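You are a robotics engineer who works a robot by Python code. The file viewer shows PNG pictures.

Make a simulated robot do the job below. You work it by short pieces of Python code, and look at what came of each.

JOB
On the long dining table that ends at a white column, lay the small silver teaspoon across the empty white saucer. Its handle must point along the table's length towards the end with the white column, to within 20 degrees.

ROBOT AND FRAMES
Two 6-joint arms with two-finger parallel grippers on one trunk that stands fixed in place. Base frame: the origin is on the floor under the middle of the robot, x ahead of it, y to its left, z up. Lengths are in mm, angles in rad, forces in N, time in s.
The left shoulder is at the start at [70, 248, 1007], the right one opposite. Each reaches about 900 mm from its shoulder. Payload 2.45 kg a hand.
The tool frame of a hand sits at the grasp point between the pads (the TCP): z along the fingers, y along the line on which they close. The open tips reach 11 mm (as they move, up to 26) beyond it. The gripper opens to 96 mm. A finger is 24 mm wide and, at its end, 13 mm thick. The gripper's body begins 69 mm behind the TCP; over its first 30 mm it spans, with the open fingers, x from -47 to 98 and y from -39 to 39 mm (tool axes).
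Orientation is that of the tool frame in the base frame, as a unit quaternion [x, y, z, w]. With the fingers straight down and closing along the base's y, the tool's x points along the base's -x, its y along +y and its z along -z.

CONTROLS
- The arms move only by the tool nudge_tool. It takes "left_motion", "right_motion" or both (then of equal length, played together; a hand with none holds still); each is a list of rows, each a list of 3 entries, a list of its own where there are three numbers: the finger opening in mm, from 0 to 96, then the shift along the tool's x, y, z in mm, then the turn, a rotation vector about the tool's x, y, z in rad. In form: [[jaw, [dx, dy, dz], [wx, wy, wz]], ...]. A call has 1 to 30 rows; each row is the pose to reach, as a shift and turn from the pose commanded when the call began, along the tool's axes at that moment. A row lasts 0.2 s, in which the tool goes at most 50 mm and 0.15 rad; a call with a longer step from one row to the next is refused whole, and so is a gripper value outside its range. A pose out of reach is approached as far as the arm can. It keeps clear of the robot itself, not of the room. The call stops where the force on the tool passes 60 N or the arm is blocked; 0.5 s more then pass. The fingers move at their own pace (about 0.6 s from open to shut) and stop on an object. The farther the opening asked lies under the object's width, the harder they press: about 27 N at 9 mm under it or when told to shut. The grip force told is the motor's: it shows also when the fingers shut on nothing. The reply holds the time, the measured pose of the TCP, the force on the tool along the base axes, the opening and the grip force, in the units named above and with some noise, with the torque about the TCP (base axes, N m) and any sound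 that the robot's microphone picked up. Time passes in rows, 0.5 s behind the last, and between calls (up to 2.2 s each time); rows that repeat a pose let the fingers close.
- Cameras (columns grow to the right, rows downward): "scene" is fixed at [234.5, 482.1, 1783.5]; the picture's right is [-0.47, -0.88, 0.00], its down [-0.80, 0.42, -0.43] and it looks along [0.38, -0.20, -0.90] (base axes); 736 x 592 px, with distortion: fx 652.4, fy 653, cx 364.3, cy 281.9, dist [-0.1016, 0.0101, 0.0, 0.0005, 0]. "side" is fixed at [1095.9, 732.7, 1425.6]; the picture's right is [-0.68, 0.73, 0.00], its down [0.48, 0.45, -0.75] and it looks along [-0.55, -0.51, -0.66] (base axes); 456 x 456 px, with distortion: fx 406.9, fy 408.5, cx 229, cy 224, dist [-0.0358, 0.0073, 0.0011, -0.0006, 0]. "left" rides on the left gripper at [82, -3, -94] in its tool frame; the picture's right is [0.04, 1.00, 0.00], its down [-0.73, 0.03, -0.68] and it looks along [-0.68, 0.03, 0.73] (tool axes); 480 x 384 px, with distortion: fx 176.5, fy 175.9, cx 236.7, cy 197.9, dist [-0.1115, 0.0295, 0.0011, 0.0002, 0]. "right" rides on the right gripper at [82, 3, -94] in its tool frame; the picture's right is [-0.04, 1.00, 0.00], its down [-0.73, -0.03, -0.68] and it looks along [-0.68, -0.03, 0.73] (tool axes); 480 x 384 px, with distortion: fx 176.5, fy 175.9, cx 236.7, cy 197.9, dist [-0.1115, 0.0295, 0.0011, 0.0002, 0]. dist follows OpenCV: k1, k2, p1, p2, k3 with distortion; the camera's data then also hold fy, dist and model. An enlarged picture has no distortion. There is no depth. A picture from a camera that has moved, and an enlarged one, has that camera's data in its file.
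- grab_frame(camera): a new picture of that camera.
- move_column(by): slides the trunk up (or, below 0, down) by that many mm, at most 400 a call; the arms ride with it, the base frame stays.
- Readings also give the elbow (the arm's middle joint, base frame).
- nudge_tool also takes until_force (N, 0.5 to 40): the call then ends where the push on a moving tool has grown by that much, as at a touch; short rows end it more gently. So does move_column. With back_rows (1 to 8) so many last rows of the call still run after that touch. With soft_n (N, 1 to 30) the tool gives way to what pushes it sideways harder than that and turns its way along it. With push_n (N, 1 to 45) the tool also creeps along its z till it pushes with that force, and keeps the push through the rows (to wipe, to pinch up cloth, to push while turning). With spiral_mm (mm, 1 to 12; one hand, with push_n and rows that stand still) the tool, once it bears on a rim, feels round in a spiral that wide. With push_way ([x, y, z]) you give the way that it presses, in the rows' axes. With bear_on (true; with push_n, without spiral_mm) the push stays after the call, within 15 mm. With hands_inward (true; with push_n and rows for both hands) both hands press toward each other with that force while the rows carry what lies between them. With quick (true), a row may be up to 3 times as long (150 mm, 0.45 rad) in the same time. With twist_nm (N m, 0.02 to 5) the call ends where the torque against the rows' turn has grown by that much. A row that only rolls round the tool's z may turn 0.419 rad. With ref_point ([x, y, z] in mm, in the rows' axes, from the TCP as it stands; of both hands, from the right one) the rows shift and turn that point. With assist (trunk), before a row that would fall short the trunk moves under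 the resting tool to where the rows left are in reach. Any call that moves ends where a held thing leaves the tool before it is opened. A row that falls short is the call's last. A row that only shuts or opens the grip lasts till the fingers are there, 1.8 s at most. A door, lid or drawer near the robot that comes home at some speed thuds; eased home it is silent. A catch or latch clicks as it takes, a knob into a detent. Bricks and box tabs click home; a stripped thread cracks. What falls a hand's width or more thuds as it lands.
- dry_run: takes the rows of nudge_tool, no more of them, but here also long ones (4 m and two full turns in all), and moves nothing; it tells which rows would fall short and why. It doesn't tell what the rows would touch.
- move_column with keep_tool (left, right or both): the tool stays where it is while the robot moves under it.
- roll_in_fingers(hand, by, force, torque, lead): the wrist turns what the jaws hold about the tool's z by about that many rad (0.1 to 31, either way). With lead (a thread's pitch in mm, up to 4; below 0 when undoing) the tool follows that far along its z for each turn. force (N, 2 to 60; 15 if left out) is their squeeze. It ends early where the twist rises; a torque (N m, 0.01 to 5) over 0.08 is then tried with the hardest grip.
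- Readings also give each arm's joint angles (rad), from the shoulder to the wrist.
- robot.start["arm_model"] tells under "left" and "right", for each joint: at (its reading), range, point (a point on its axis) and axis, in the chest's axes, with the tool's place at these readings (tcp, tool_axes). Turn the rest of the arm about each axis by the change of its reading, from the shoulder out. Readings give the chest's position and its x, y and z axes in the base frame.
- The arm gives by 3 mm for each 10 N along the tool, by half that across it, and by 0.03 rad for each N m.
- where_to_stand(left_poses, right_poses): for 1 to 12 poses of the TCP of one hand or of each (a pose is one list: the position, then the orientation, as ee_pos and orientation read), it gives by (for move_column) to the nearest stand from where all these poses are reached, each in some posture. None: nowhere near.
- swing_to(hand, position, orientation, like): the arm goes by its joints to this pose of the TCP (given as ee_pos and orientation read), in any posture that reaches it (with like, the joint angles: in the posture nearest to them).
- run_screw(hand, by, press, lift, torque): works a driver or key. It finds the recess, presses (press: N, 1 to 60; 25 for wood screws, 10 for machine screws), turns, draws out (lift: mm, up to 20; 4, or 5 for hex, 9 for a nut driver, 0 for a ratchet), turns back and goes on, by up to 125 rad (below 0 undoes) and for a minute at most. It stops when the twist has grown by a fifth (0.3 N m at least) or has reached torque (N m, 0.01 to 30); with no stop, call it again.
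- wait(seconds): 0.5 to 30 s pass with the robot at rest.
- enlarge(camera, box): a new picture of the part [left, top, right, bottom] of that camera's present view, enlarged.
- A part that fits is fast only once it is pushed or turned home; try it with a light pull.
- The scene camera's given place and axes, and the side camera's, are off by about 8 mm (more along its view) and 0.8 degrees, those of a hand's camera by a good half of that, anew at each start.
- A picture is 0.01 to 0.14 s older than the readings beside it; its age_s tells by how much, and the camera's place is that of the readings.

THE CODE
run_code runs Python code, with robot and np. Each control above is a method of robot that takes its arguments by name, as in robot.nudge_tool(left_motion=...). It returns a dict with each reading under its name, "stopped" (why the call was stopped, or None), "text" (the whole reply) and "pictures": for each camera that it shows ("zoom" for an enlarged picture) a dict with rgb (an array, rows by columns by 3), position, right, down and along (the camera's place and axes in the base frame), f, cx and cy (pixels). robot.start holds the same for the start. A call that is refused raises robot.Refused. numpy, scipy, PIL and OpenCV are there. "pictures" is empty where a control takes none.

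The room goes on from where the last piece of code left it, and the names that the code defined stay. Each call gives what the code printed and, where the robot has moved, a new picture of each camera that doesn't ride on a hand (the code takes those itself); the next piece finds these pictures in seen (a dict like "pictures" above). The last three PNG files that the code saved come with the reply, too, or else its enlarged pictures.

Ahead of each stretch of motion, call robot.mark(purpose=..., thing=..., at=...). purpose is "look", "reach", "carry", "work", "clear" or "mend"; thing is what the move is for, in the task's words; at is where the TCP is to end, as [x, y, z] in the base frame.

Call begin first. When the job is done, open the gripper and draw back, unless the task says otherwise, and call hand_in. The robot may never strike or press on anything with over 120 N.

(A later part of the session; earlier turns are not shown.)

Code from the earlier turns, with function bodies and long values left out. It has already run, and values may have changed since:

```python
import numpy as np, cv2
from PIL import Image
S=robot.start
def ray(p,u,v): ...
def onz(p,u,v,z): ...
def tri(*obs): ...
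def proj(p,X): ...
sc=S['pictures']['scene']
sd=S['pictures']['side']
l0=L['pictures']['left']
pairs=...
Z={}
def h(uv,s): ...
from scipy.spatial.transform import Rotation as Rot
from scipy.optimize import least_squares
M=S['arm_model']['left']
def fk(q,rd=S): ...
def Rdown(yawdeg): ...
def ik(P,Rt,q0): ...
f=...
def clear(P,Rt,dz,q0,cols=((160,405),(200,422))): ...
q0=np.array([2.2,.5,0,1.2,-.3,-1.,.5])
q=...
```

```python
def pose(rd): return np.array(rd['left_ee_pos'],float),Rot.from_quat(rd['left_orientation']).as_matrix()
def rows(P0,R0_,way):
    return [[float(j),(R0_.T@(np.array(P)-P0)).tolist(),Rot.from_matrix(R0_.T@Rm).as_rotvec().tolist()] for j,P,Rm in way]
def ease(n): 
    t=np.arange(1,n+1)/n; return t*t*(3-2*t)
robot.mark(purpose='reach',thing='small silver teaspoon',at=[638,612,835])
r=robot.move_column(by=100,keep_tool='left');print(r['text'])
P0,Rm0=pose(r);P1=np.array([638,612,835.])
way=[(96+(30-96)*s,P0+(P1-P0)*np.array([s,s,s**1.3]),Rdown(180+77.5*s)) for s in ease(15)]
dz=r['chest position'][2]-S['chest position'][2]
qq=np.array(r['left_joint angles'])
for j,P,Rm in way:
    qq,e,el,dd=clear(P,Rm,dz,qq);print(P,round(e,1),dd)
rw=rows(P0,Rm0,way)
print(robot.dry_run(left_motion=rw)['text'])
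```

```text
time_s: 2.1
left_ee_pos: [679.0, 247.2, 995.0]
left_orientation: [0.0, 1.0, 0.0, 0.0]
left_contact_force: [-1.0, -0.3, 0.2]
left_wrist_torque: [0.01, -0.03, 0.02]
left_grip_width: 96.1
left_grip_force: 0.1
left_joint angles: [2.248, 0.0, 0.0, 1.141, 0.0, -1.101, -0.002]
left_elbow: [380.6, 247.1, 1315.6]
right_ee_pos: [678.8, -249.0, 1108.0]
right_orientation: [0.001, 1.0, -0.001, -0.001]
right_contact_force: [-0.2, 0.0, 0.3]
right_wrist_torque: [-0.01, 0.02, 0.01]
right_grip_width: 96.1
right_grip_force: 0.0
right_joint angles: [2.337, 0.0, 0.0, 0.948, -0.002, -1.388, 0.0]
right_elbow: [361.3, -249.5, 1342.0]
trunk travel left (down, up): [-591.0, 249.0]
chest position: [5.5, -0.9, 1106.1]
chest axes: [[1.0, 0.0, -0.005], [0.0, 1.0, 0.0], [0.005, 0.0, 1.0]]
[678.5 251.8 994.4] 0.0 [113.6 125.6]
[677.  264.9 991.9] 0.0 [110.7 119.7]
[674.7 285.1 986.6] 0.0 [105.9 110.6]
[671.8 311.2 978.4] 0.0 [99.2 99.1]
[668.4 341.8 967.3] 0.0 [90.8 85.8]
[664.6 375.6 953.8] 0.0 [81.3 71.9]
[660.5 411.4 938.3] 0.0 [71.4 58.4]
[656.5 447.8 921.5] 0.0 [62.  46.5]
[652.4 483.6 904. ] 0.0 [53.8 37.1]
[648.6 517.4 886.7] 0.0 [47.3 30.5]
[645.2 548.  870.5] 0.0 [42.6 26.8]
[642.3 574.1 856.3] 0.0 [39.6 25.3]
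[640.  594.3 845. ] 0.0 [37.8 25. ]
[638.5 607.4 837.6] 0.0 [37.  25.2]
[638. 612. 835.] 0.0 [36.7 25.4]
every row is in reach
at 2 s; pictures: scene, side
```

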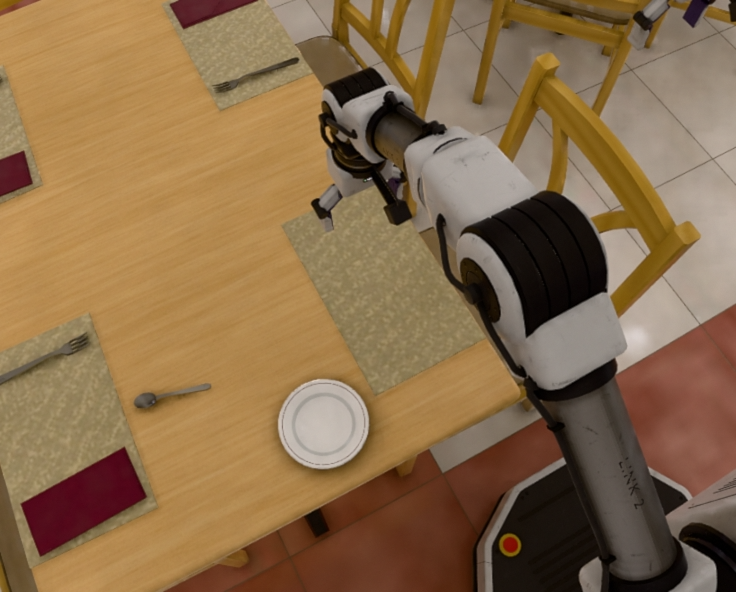

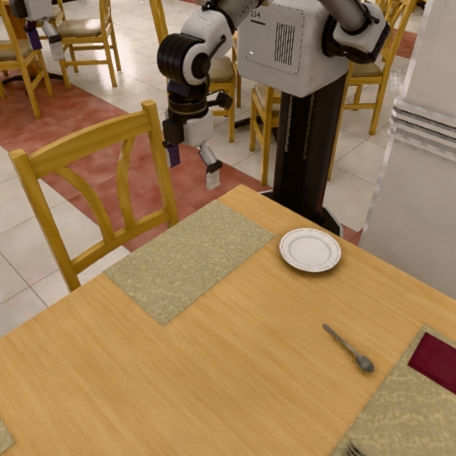

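```python
# pictures from the standing pose, for calibration
A0=r
Z['l_spoon0']=robot.enlarge(camera='left',box=[400,60,480,124])['pictures']['zoom']
Z['l_fing0']=robot.enlarge(camera='left',box=[120,110,340,286])['pictures']['zoom']
Z['s_fing0']=robot.enlarge(camera='side',box=[155,120,235,200])['pictures']['zoom']
Z['c_fing0']=robot.enlarge(camera='scene',box=[280,160,400,256])['pictures']['zoom']
r=robot.nudge_tool(left_motion=rw);print(r['text'])
A1=r
l1=robot.grab_frame(camera='left')['pictures']['left']
Image.fromarray(l1['rgb']).resize((1440,1152),Image.LANCZOS).save('left1.png')
Z['l_spoon1']=robot.enlarge(camera='left',box=[137,45,337,205])['pictures']['zoom']
Image.fromarray(Z['l_spoon1']['rgb']).resize((1440,1152),Image.LANCZOS).save('left1z.png')
```

```text
time_s: 6.3
left_ee_pos: [637.8, 611.5, 838.1]
left_orientation: [-0.625, 0.781, -0.003, -0.002]
left_contact_force: [0.0, 0.0, -0.8]
left_wrist_torque: [0.01, -0.04, -0.01]
left_grip_width: 29.9
left_grip_force: 0.0
left_joint angles: [1.808, 0.599, 0.0, 0.628, -0.14, -1.141, 0.826]
left_elbow: [379.1, 462.0, 1148.3]
right_ee_pos: [679.4, -247.9, 1110.6]
right_orientation: [0.001, 1.0, -0.001, -0.001]
right_contact_force: [-0.1, -0.5, -0.3]
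right_wrist_torque: [-0.02, 0.01, -0.04]
right_grip_width: 96.1
right_grip_force: 0.1
right_joint angles: [2.337, 0.002, 0.0, 0.946, -0.002, -1.389, 0.0]
right_elbow: [360.8, -249.8, 1345.0]
left joints allow a turn about the tool's z of: [3.84, -2.094]
trunk travel left (down, up): [-591.0, 249.0]
chest position: [5.9, 1.9, 1106.7]
chest axes: [[1.0, 0.0, -0.0046], [0.0, 1.0, -0.0012], [0.0046, 0.0012, 1.0]]
at 6 s; pictures: scene, side, left1.png, left1z.png
```

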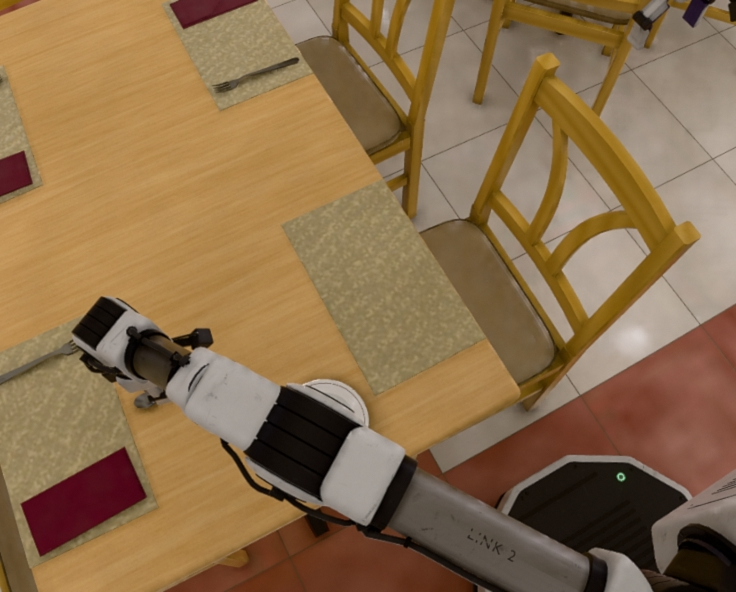

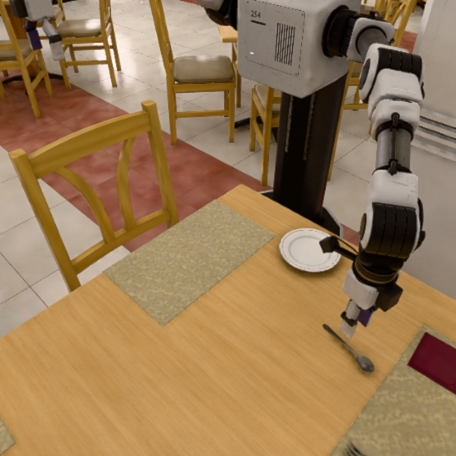

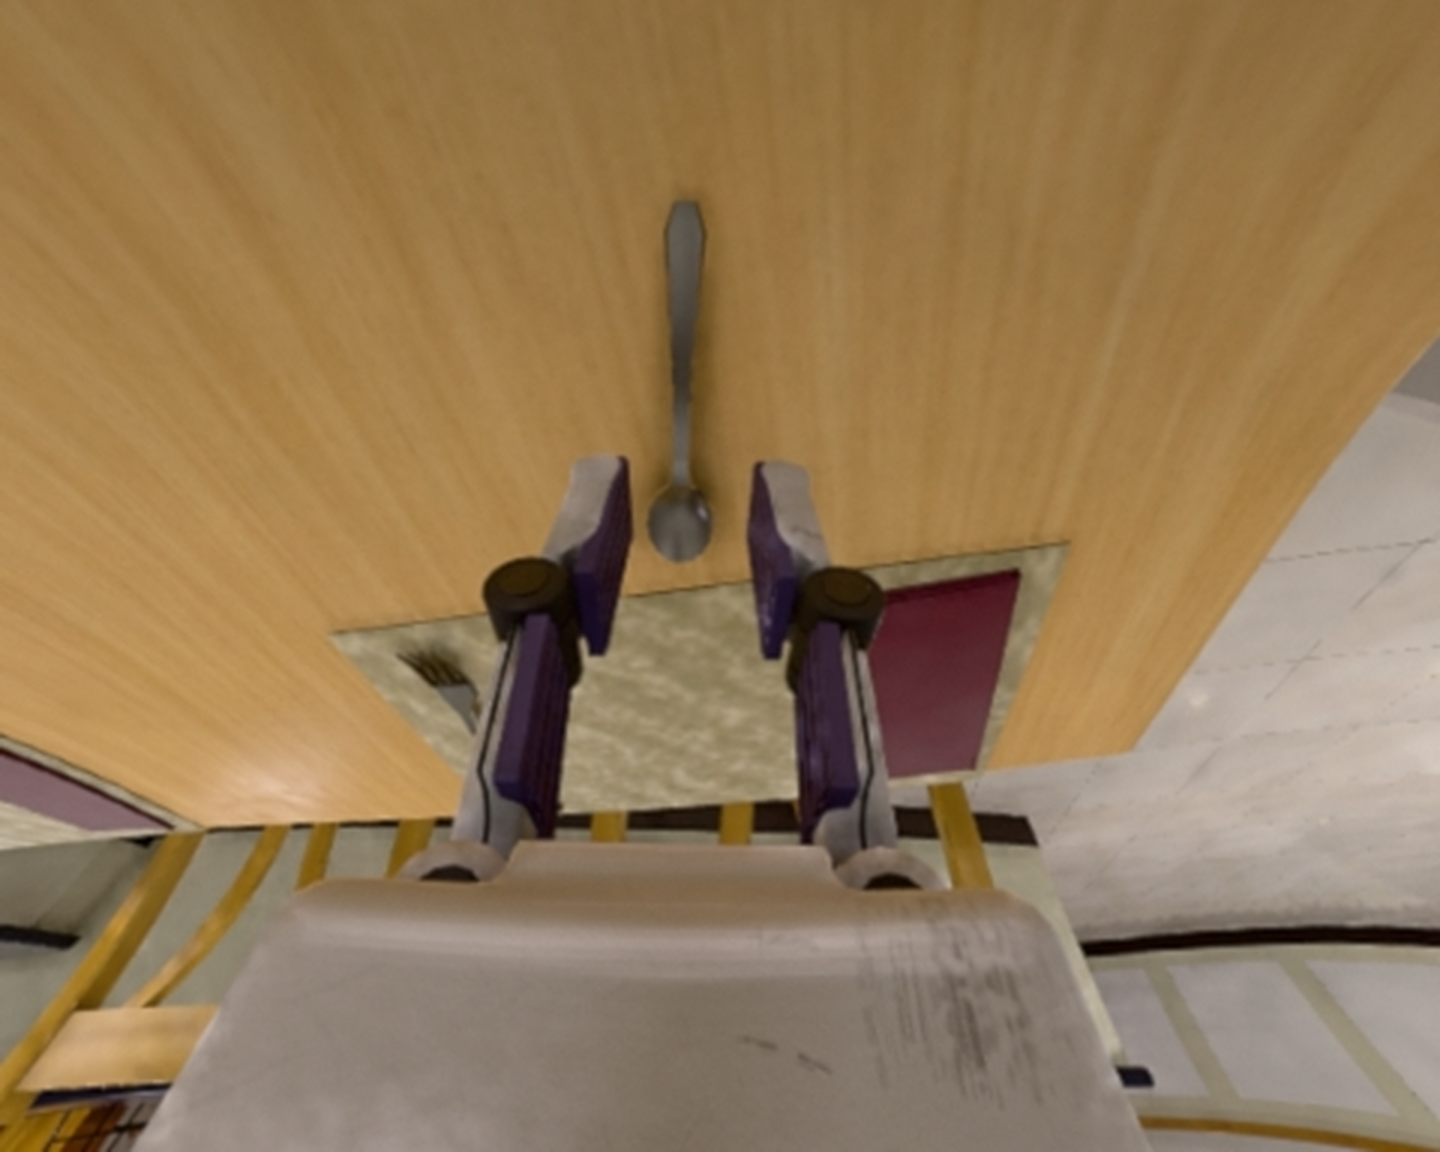

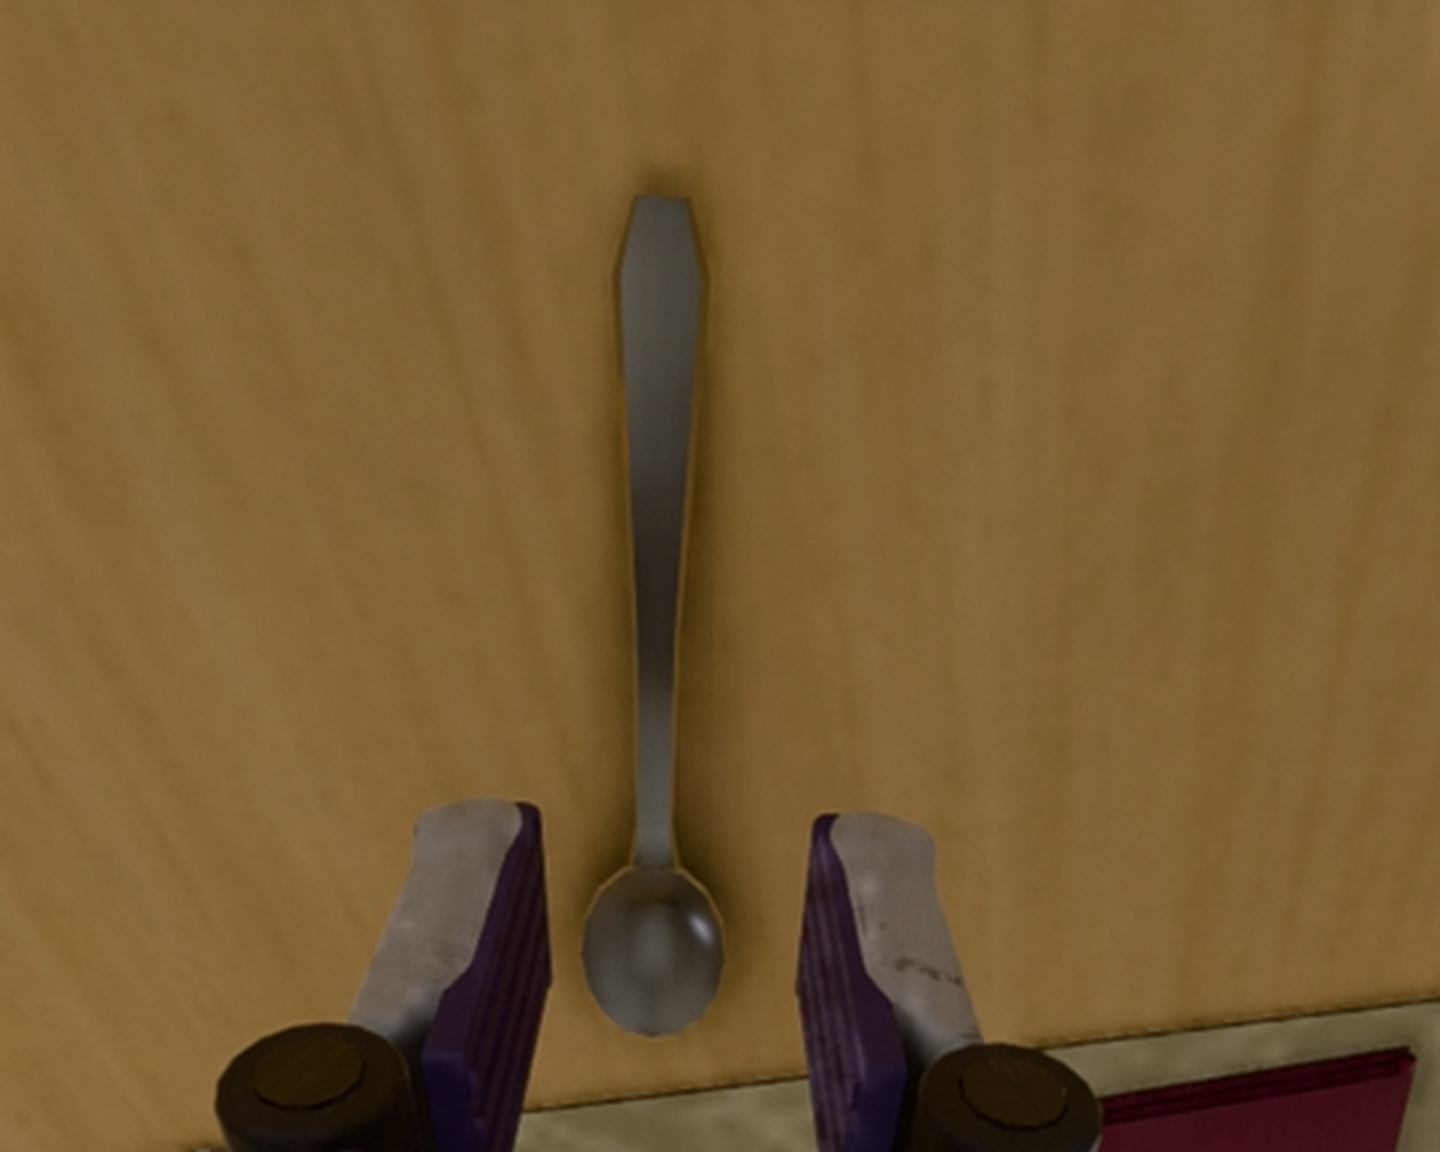

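```python
print('column foot',[onz(l1,*h(uv,3),0) for uv in [(1395,392),(1438,403)]])
zs=Z['l_spoon1'];print(zs['rgb'].shape)
# bundle adjustment with priors
obs=[] # name, camgroup, pic, uv, toolpose
def add(n,g,p,uv,s=1,tp=None): obs.append((n,g,p,h(uv,s),tp))
T0=pose(S);T1=pose(A1)
for k,v in pairs.items():
    if k.startswith('mat'):
        for g,p,uv,s,tp in zip(('sc','sd','l'),(sc,sd,l0),v,(2,2,3),(None,None,T0)):
            if uv: add(k,g,p,uv,s,tp)
add('matC','l',l1,(328,633),3,T1);add('matD','l',l1,(1069,542),3,T1)
add('matF','sd',sd,(205,545),2);add('matF','l',l0,(524,527),3,T0);add('matF','sc',sc,(384,180))
add('matG','sd',sd,(432,400),2);add('matG','sc',sc,(485,338))
add('hend','sc',Z['a'],(606,228));add('hend','sd',Z['c'],(76,82));add('hend','l',zs,(662,197),3,T1)
add('tip','sc',Z['a'],(101,345));add('tip','sd',Z['c'],(358,352));add('tip','l',zs,(652,1035),3,T1)
add('neck','sc',Z['a'],(249,310));add('neck','sd',Z['c'],(270,260));add('neck','l',zs,(654,866),3,T1)
add('wideL','sc',Z['a'],(575,215));add('wideL','l',zs,(614,275),3,T1);add('wideL','sd',Z['c'],(79,102))
add('wideR','l',zs,(709,277),3,T1);add('wideR','sd',Z['c'],(102,90));add('wideR','sc',Z['a'],(580,252))
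names=sorted({o[0] for o in obs});G={'sc':0,'sd':1,'l':2}
def adj(p,g,c,tp=None):
    d=c[G[g]];t=d[:3];w=d[3:]
    if g=='l': t=tp[1]@t;w=tp[1]@w
    Rm=Rot.from_rotvec(w).as_matrix();q=dict(p);q['position']=p['position']+t
    for k in('right','down','along'):q[k]=Rm@p[k]
    return q
X0=np.array([tri(*[(o[2],*o[3]) for o in obs if o[0]==n])[0] for n in names])
fing=[(zs,h((538,806),3),T1,(11,-15,25.5)),(zs,h((815,818),3),T1,(11,15,25.5)),(zs,h((551,980),3),T1,(-11,-15,25.5)),(zs,h((797,990),3),T1,(-11,15,25.5)),
      (l0,h((470,488),3),T0,(11,-48,11)),(l0,h((908,502),3),T0,(11,48,11)),(l0,h((494,568),3),T0,(-11,-48,11)),(l0,h((881,580),3),T0,(-11,48,11))]
def res(x,usef=True):
    c=x[:18].reshape(3,6);X=x[19:].reshape(-1,3);zt=x[18];o_=[]
    for n,g,p,uv,tp in obs:
        sig=max(0.5,p['f']*(0.003 if g=='l' else 0.0008))
        o_+=list((proj(adj(p,g,c,tp),X[names.index(n)])[0]-uv)/sig)
    for n,Xn in zip(names,X):
        if n.startswith('mat'):o_.append((Xn[2]-zt)/.3)
    if usef:
      for p,uv,tp,f_ in fing:
        o_+=list((proj(adj(p,'l',c,tp),tp[0]+tp[1]@np.array(f_))[0]-uv)/(p['f']*.008))
    for i,s in enumerate((1,1,.55)): o_+=list(c[i,:3]/(6*s))+list(c[i,3:]/(.01*s))
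    return np.array(o_)
for uf in (False,True):
    so=least_squares(res,np.r_[np.zeros(18),750,X0.ravel()],x_scale='jac',args=(uf,));x=so.x;cal=x[:18].reshape(3,6)
    print('cost',so.cost,'mat z',x[18]);print(cal[:,:3],np.degrees(cal[:,3:]))
    XX=dict(zip(names,x[19:].reshape(-1,3)))
    for n in names: print(n,XX[n],T1[1].T@(XX[n]-T1[0]))
```

```text
column foot [array([-600.3, 1083.1,   -0. ]), array([-690.8, 1123. ,    0. ])]
(384, 480, 3)
cost 20.228515391247345 mat z 756.1075821056875
[[  9.5  -3.1 -11.2]
 [  5.2   4.    9.6]
 [ -7.6   2.6  -0.5]] [[-0.2 -0.1 -0.2]
 [-0.1  0.  -0. ]
 [-0.1 -0.4  0.2]]
hend [630.6 550.7 757.6] [60.3 -6.2 81. ]
matA [493.  323.6 756.2] [312.1  78.4  83.9]
matB [848.2 321.9 756.2] [ 235.8 -268.6   84.2]
matC [850.2 689.4 756.2] [-123.2 -190.    81.5]
matD [492.6 698.2 756. ] [-53.3 160.8  81.4]
matE [1152.5  318.5  756.1] [ 172.5 -566.2   84.4]
matF [849.5 111.  756. ] [ 441.4 -316.    85.8]
matG [491.5 115.  756.1] [515.9  34.1  85.5]
neck [650.5 636.6 764. ] [-27.8  -6.8  73.9]
tip [659.5 673.  763. ] [-65.2  -7.5  74.7]
wideL [637.9 556.7 758.9] [ 52.9 -11.9  79.6]
wideR [626.9 559.3 757.7] [52.8 -0.7 80.7]
cost 25.49152329610328 mat z 749.6148890501486
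[[  8.1  -3.7 -15.1]
 [  4.6   6.4   5.1]
 [ -9.    4.7   5. ]] [[-0.2 -0.   0.1]
 [ 0.   0.   0.2]
 [-0.  -0.2  0. ]]
hend [629.  552.1 751.1] [59.3 -4.3 87.4]
matA [492.3 324.  749.7] [311.8  79.2  90.4]
matB [848.3 324.1 749.7] [ 233.7 -268.2   90.6]
matC [848.8 692.1 749.6] [-125.5 -188.1   88. ]
matD [490.1 699.4 749.5] [-54.  163.6  87.9]
matE [1153.1  321.9  749.6] [ 169.  -566.1   90.9]
matF [850.5 112.9 749.5] [ 439.3 -316.7   92.3]
matG [491.7 114.9 749.6] [515.9  33.9  92. ]
neck [648.6 638.3 757.7] [-29.1  -4.5  80.2]
tip [657.4 674.8 756.7] [-66.6  -5.1  81. ]
wideL [636.3 558.2 752.5] [ 51.7 -10.   86. ]
wideR [625.3 560.7 751.3] [51.7  1.3 87.1]
at 6 s; pictures: none, as the robot has not moved
```

```python
Pg=T1[0]+T1[1]@np.array([-5,-3,0]);Pg[2]=775
robot.mark(purpose='reach',thing='small silver teaspoon',at=Pg.round().tolist())
P0,Rm0=pose(r);P1=Pg.copy();P1[2]=787
way=[(30-6*s,P0+(P1-P0)*s,Rm0) for s in ease(5)]
r=robot.nudge_tool(left_motion=rows(P0,Rm0,way));print(r['text'])
A2=r;T2=pose(r)
l2=robot.grab_frame(camera='left')['pictures']['left']
Image.fromarray(l2['rgb']).resize((1440,1152),Image.LANCZOS).save('left2.png')
Z['l_spoon2']=robot.enlarge(camera='left',box=[132,65,332,225])['pictures']['zoom']
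Image.fromarray(Z['l_spoon2']['rgb']).resize((1440,1152),Image.LANCZOS).save('left2z.png')
Z['s2']=robot.enlarge(camera='side',box=[310,305,390,385])['pictures']['zoom']
Image.fromarray(Z['s2']['rgb']).resize((912,912),Image.LANCZOS).save('s2.png')
```

```text
time_s: 8.3
left_ee_pos: [643.5, 618.7, 784.2]
left_orientation: [-0.625, 0.78, -0.001, 0.0]
left_contact_force: [-0.2, 0.1, -0.3]
left_wrist_torque: [0.03, -0.03, -0.01]
left_grip_width: 25.7
left_grip_force: 0.1
left_joint angles: [1.588, 0.579, 0.0, 0.389, -0.007, -1.194, 0.775]
left_elbow: [387.4, 454.1, 1082.1]
right_ee_pos: [679.6, -247.8, 1110.5]
right_orientation: [0.001, 1.0, -0.001, -0.001]
right_contact_force: [0.0, 0.2, -0.6]
right_wrist_torque: [0.04, 0.01, -0.02]
right_grip_width: 96.1
right_grip_force: 0.1
right_joint angles: [2.337, 0.002, 0.0, 0.946, -0.002, -1.389, 0.0]
right_elbow: [360.8, -249.8, 1345.0]
left joints allow a turn about the tool's z of: [3.665, -2.094]
trunk travel left (down, up): [-591.0, 249.0]
chest position: [6.1, 2.0, 1106.7]
chest axes: [[1.0, 0.0, -0.0048], [0.0, 1.0, -0.0014], [0.0048, 0.0014, 1.0]]
at 8 s; pictures: scene, side, left2.png, left2z.png, s2.png
```

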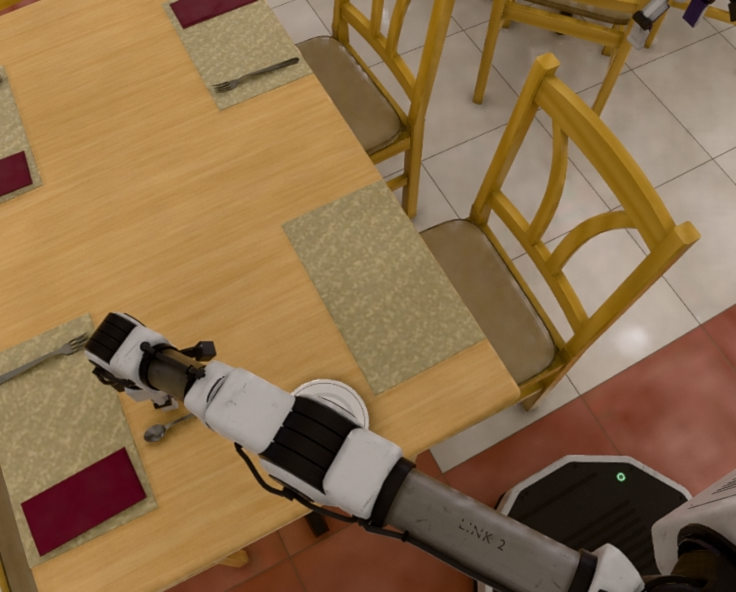

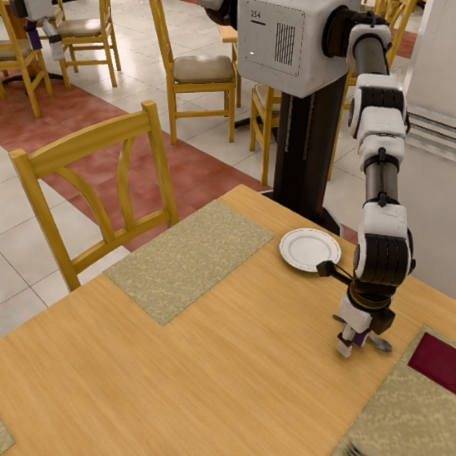

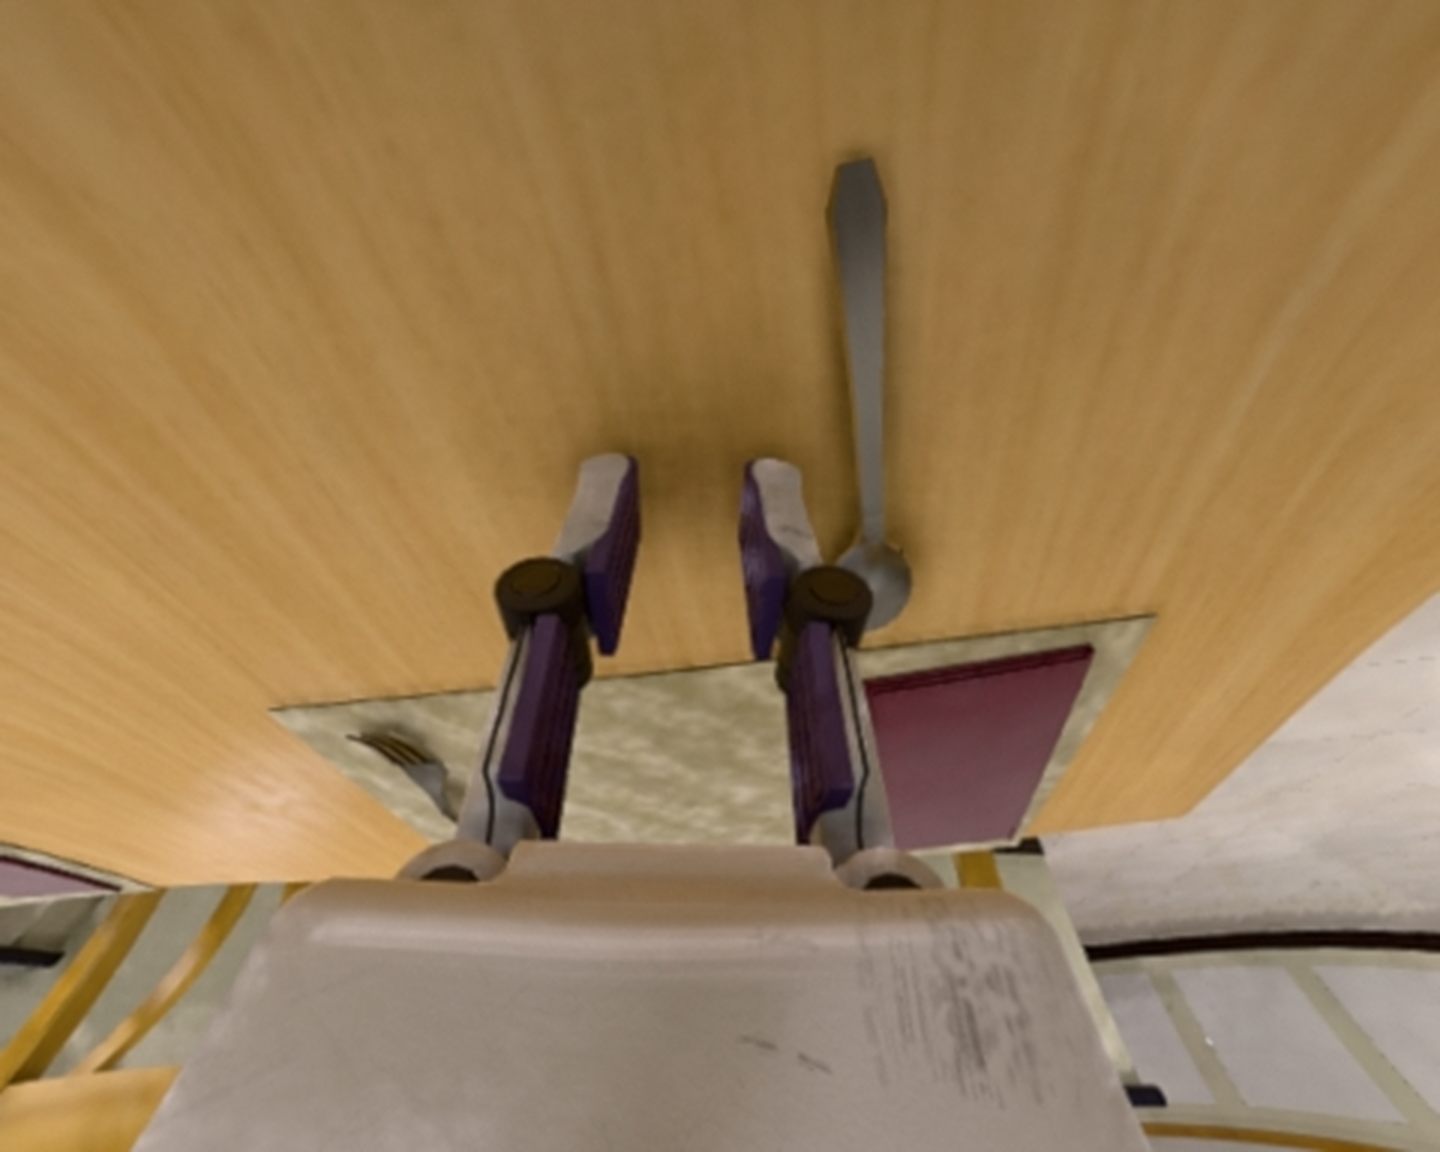

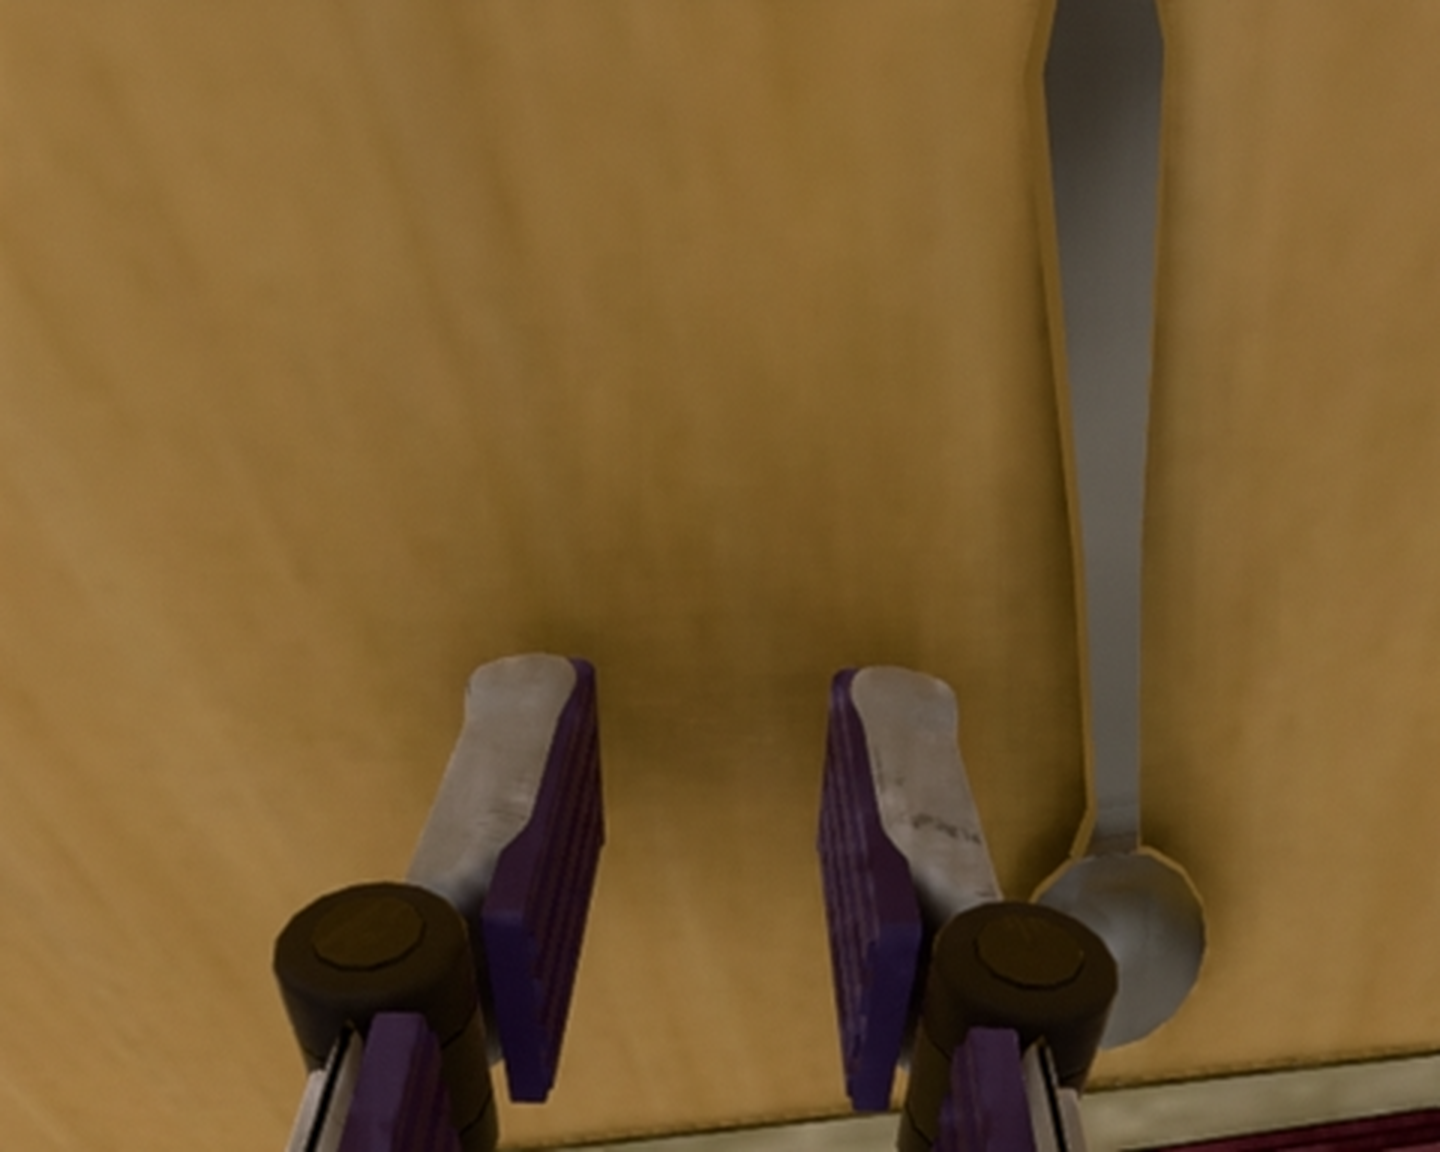

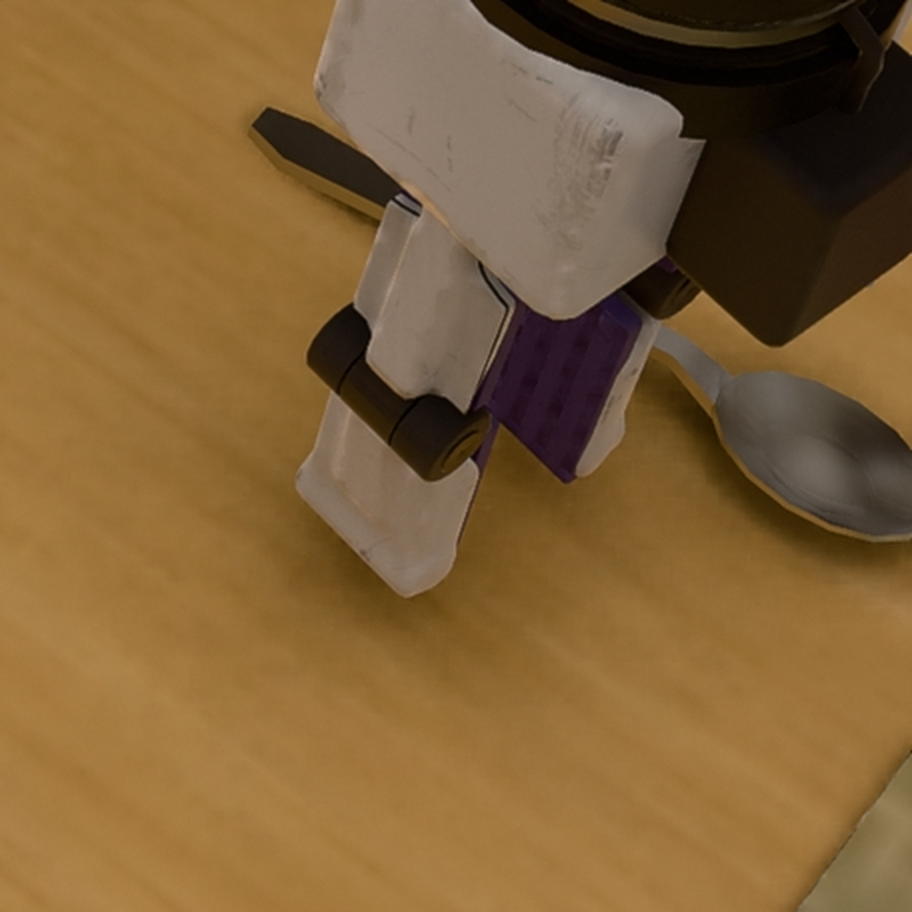

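```python
z2=Z['l_spoon2']
add('matC','l',l2,(269,710),3,T2);add('matD','l',l2,(1156,615),3,T2)
add('hend2','l',l2,(854,161),3,T2);add('hend2','sd',Z['s2'],(260,116),2)
add('neck2','l',z2,(1110,852),3,T2);add('neck2','sd',Z['s2'],(722,388),2)
fing+= [(z2,h((592,663),3),T2,(11,-12.85,25.7)),(z2,h((834,673),3),T2,(11,12.85,25.7)),(z2,h((605,838),3),T2,(-11,-12.85,25.7)),(z2,h((817,845),3),T2,(-11,12.85,25.7))]
names=sorted({o[0] for o in obs})
X0=np.array([tri(*[(o[2],*o[3]) for o in obs if o[0]==n])[0] for n in names])
def res2(x):
    c=x[:18].reshape(3,6);p=Z['s2']
    e=(proj(adj(p,'sd',c),T2[0]+T2[1]@np.array([-11,12.85,25.7]))[0]-h((566,483),2))/(p['f']*.0015)
    return np.r_[res(x),e]
so=least_squares(res2,np.r_[np.zeros(18),750,X0.ravel()],x_scale='jac');x=so.x;cal=x[:18].reshape(3,6)
print('cost',so.cost,'mat z',x[18]);print(cal[:,:3],np.degrees(cal[:,3:]))
XX=dict(zip(names,x[19:].reshape(-1,3)))
for n in names: print(n,XX[n],T2[1].T@(XX[n]-T2[0]))
d=XX['hend2']-XX['neck2'];print(np.degrees(np.arctan2(d[1],d[0]))%360,np.linalg.norm(d))
l2b=robot.grab_frame(camera='left')['pictures']['left']
Image.fromarray(l2b['rgb']).resize((1440,1152),Image.LANCZOS).save('left2b.png')
Z['c2']=robot.enlarge(camera='scene',box=[115,370,225,460])['pictures']['zoom']
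Image.fromarray(Z['c2']['rgb']).save('c2.png')
```

```text
cost 32.72303705860879 mat z 749.2752303639542
[[  8.   -4.  -16.3]
 [  4.8   6.1   2.9]
 [ -9.6   4.7   5.4]] [[-0.1 -0.1 -0. ]
 [-0.1  0.1  0.1]
 [-0.1 -0.1  0.2]]
hend [629.  552.2 750.2] [68.  -0.3 34.1]
hend2 [599.4 553.9 752.6] [72.8 29.  31.6]
matA [492.  324.4 749.3] [320.2  83.8  35.2]
matB [847.8 323.9 749.3] [ 243.1 -263.6   35.6]
matC [849.2 691.8 749.4] [-116.2 -184.8   35. ]
matD [490.5 699.4 749.1] [-45.5 167.   34.7]
matE [1152.1  321.2  749.3] [ 179.4 -561.2   36. ]
matF [849.5 113.  749.2] [ 448.6 -311.2   36.1]
matG [491.  115.6 749.3] [524.2  39.2  35.5]
neck [648.9 638.3 756.8] [-20.3  -0.9  27.3]
neck2 [597.1 642.4 757. ] [-13.1  50.5  27.1]
tip [657.8 674.7 755.8] [-57.8  -1.7  28.4]
wideL [636.3 558.3 751.5] [60.5 -6.1 32.8]
wideR [625.3 560.8 750.4] [60.4  5.2 33.9]
271.43303157188734 88.64924161133666
at 8 s; pictures: left2b.png, c2.png
```

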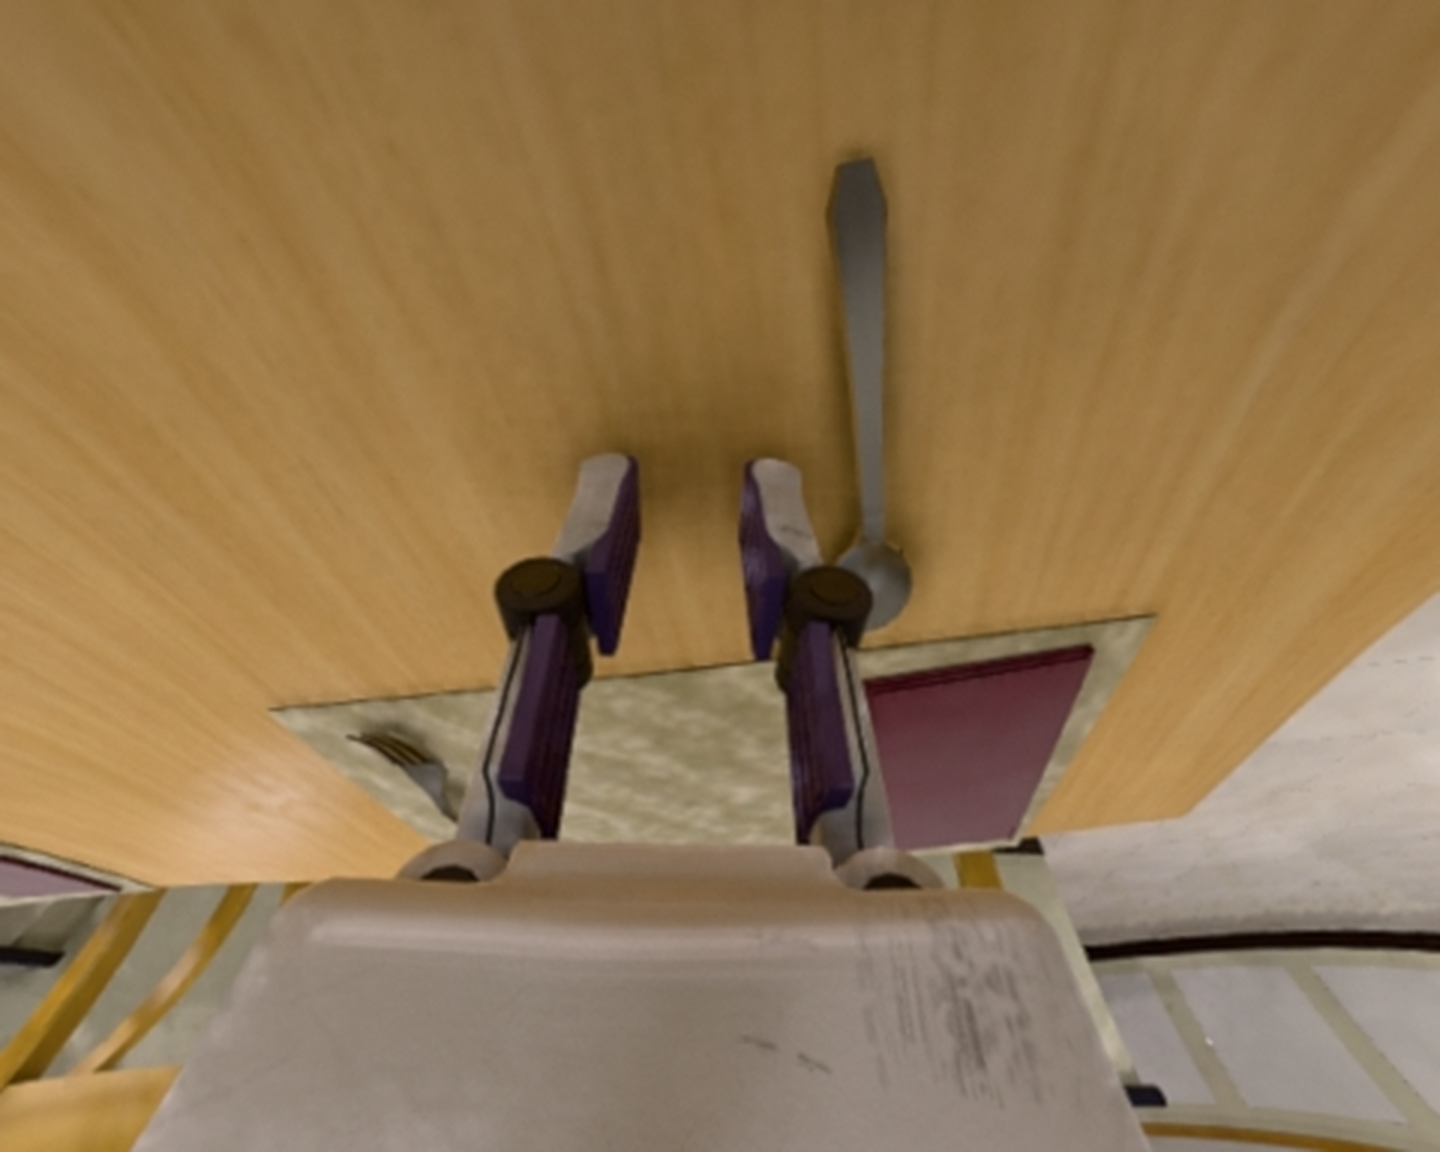

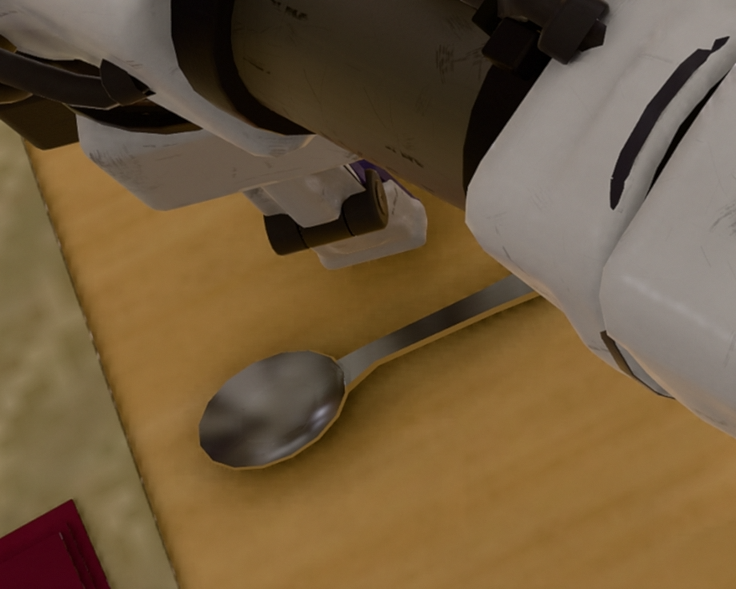

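```python
Pg=np.array([597.7,618.9,776.])
print(clear([597.7,618.9,805],Rdown(271.4),100,np.array(r['left_joint angles'])))
robot.mark(purpose='mend',thing='small silver teaspoon',at=Pg.round().tolist())
P0,Rm0=pose(r)
way=[]
for s,z in [(0.0,791),(0.08,801),(0.33,806),(0.67,806),(0.92,801),(1,793),(1,786)]:
    P=P0+(Pg-P0)*s;P[2]=z
    way.append((30,P,Rdown(257.4+14*s)))
rw=rows(P0,Rm0,way);dr=robot.dry_run(left_motion=rw)['text'];print(dr)
if 'every row' in dr:
    r=robot.nudge_tool(left_motion=rw);print(r['text'])
    A3=r;T3=pose(r)
    Z['l3']=robot.enlarge(camera='left',box=[112,35,352,227])['pictures']['zoom']
    Image.fromarray(Z['l3']['rgb']).resize((1440,1152),Image.LANCZOS).save('left3z.png')
    Z['s3']=robot.enlarge(camera='side',box=[320,295,400,375])['pictures']['zoom']
    Image.fromarray(Z['s3']['rgb']).resize((912,912),Image.LANCZOS).save('s3.png')
```

```text
(array([ 1.9,  0.7,  0. ,  0.9, -0.2, -1. ,  1.1]), np.float64(2.2737367544323206e-13), array([ 362.9,  479. , 1163.6]), array([22.6,  5.8]))
every row is in reach
time_s: 10.8
left_ee_pos: [597.5, 618.8, 786.1]
left_orientation: [0.717, -0.697, -0.001, 0.0]
left_contact_force: [0.0, 1.4, 0.2]
left_wrist_torque: [0.02, 0.01, -0.01]
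left_grip_width: 29.5
left_grip_force: 0.1
left_joint angles: [1.855, 0.663, 0.0, 0.881, -0.218, -0.923, 1.086]
left_elbow: [364.7, 478.8, 1161.3]
right_ee_pos: [679.4, -246.5, 1110.5]
right_orientation: [0.001, 1.0, -0.001, -0.001]
right_contact_force: [-0.1, 0.4, 0.1]
right_wrist_torque: [0.0, -0.03, 0.01]
right_grip_width: 96.1
right_grip_force: 0.1
right_joint angles: [2.337, 0.0, 0.0, 0.942, -0.002, -1.391, 0.0]
right_elbow: [360.8, -249.8, 1345.0]
left joints allow a turn about the tool's z of: [4.014, -1.92]
trunk travel left (down, up): [-591.0, 249.0]
chest position: [5.9, 2.1, 1106.7]
chest axes: [[1.0, 0.0, -0.0046], [0.0, 1.0, -0.0015], [0.0046, 0.0015, 1.0]]
at 11 s; pictures: scene, side, left3z.png, s3.png
```

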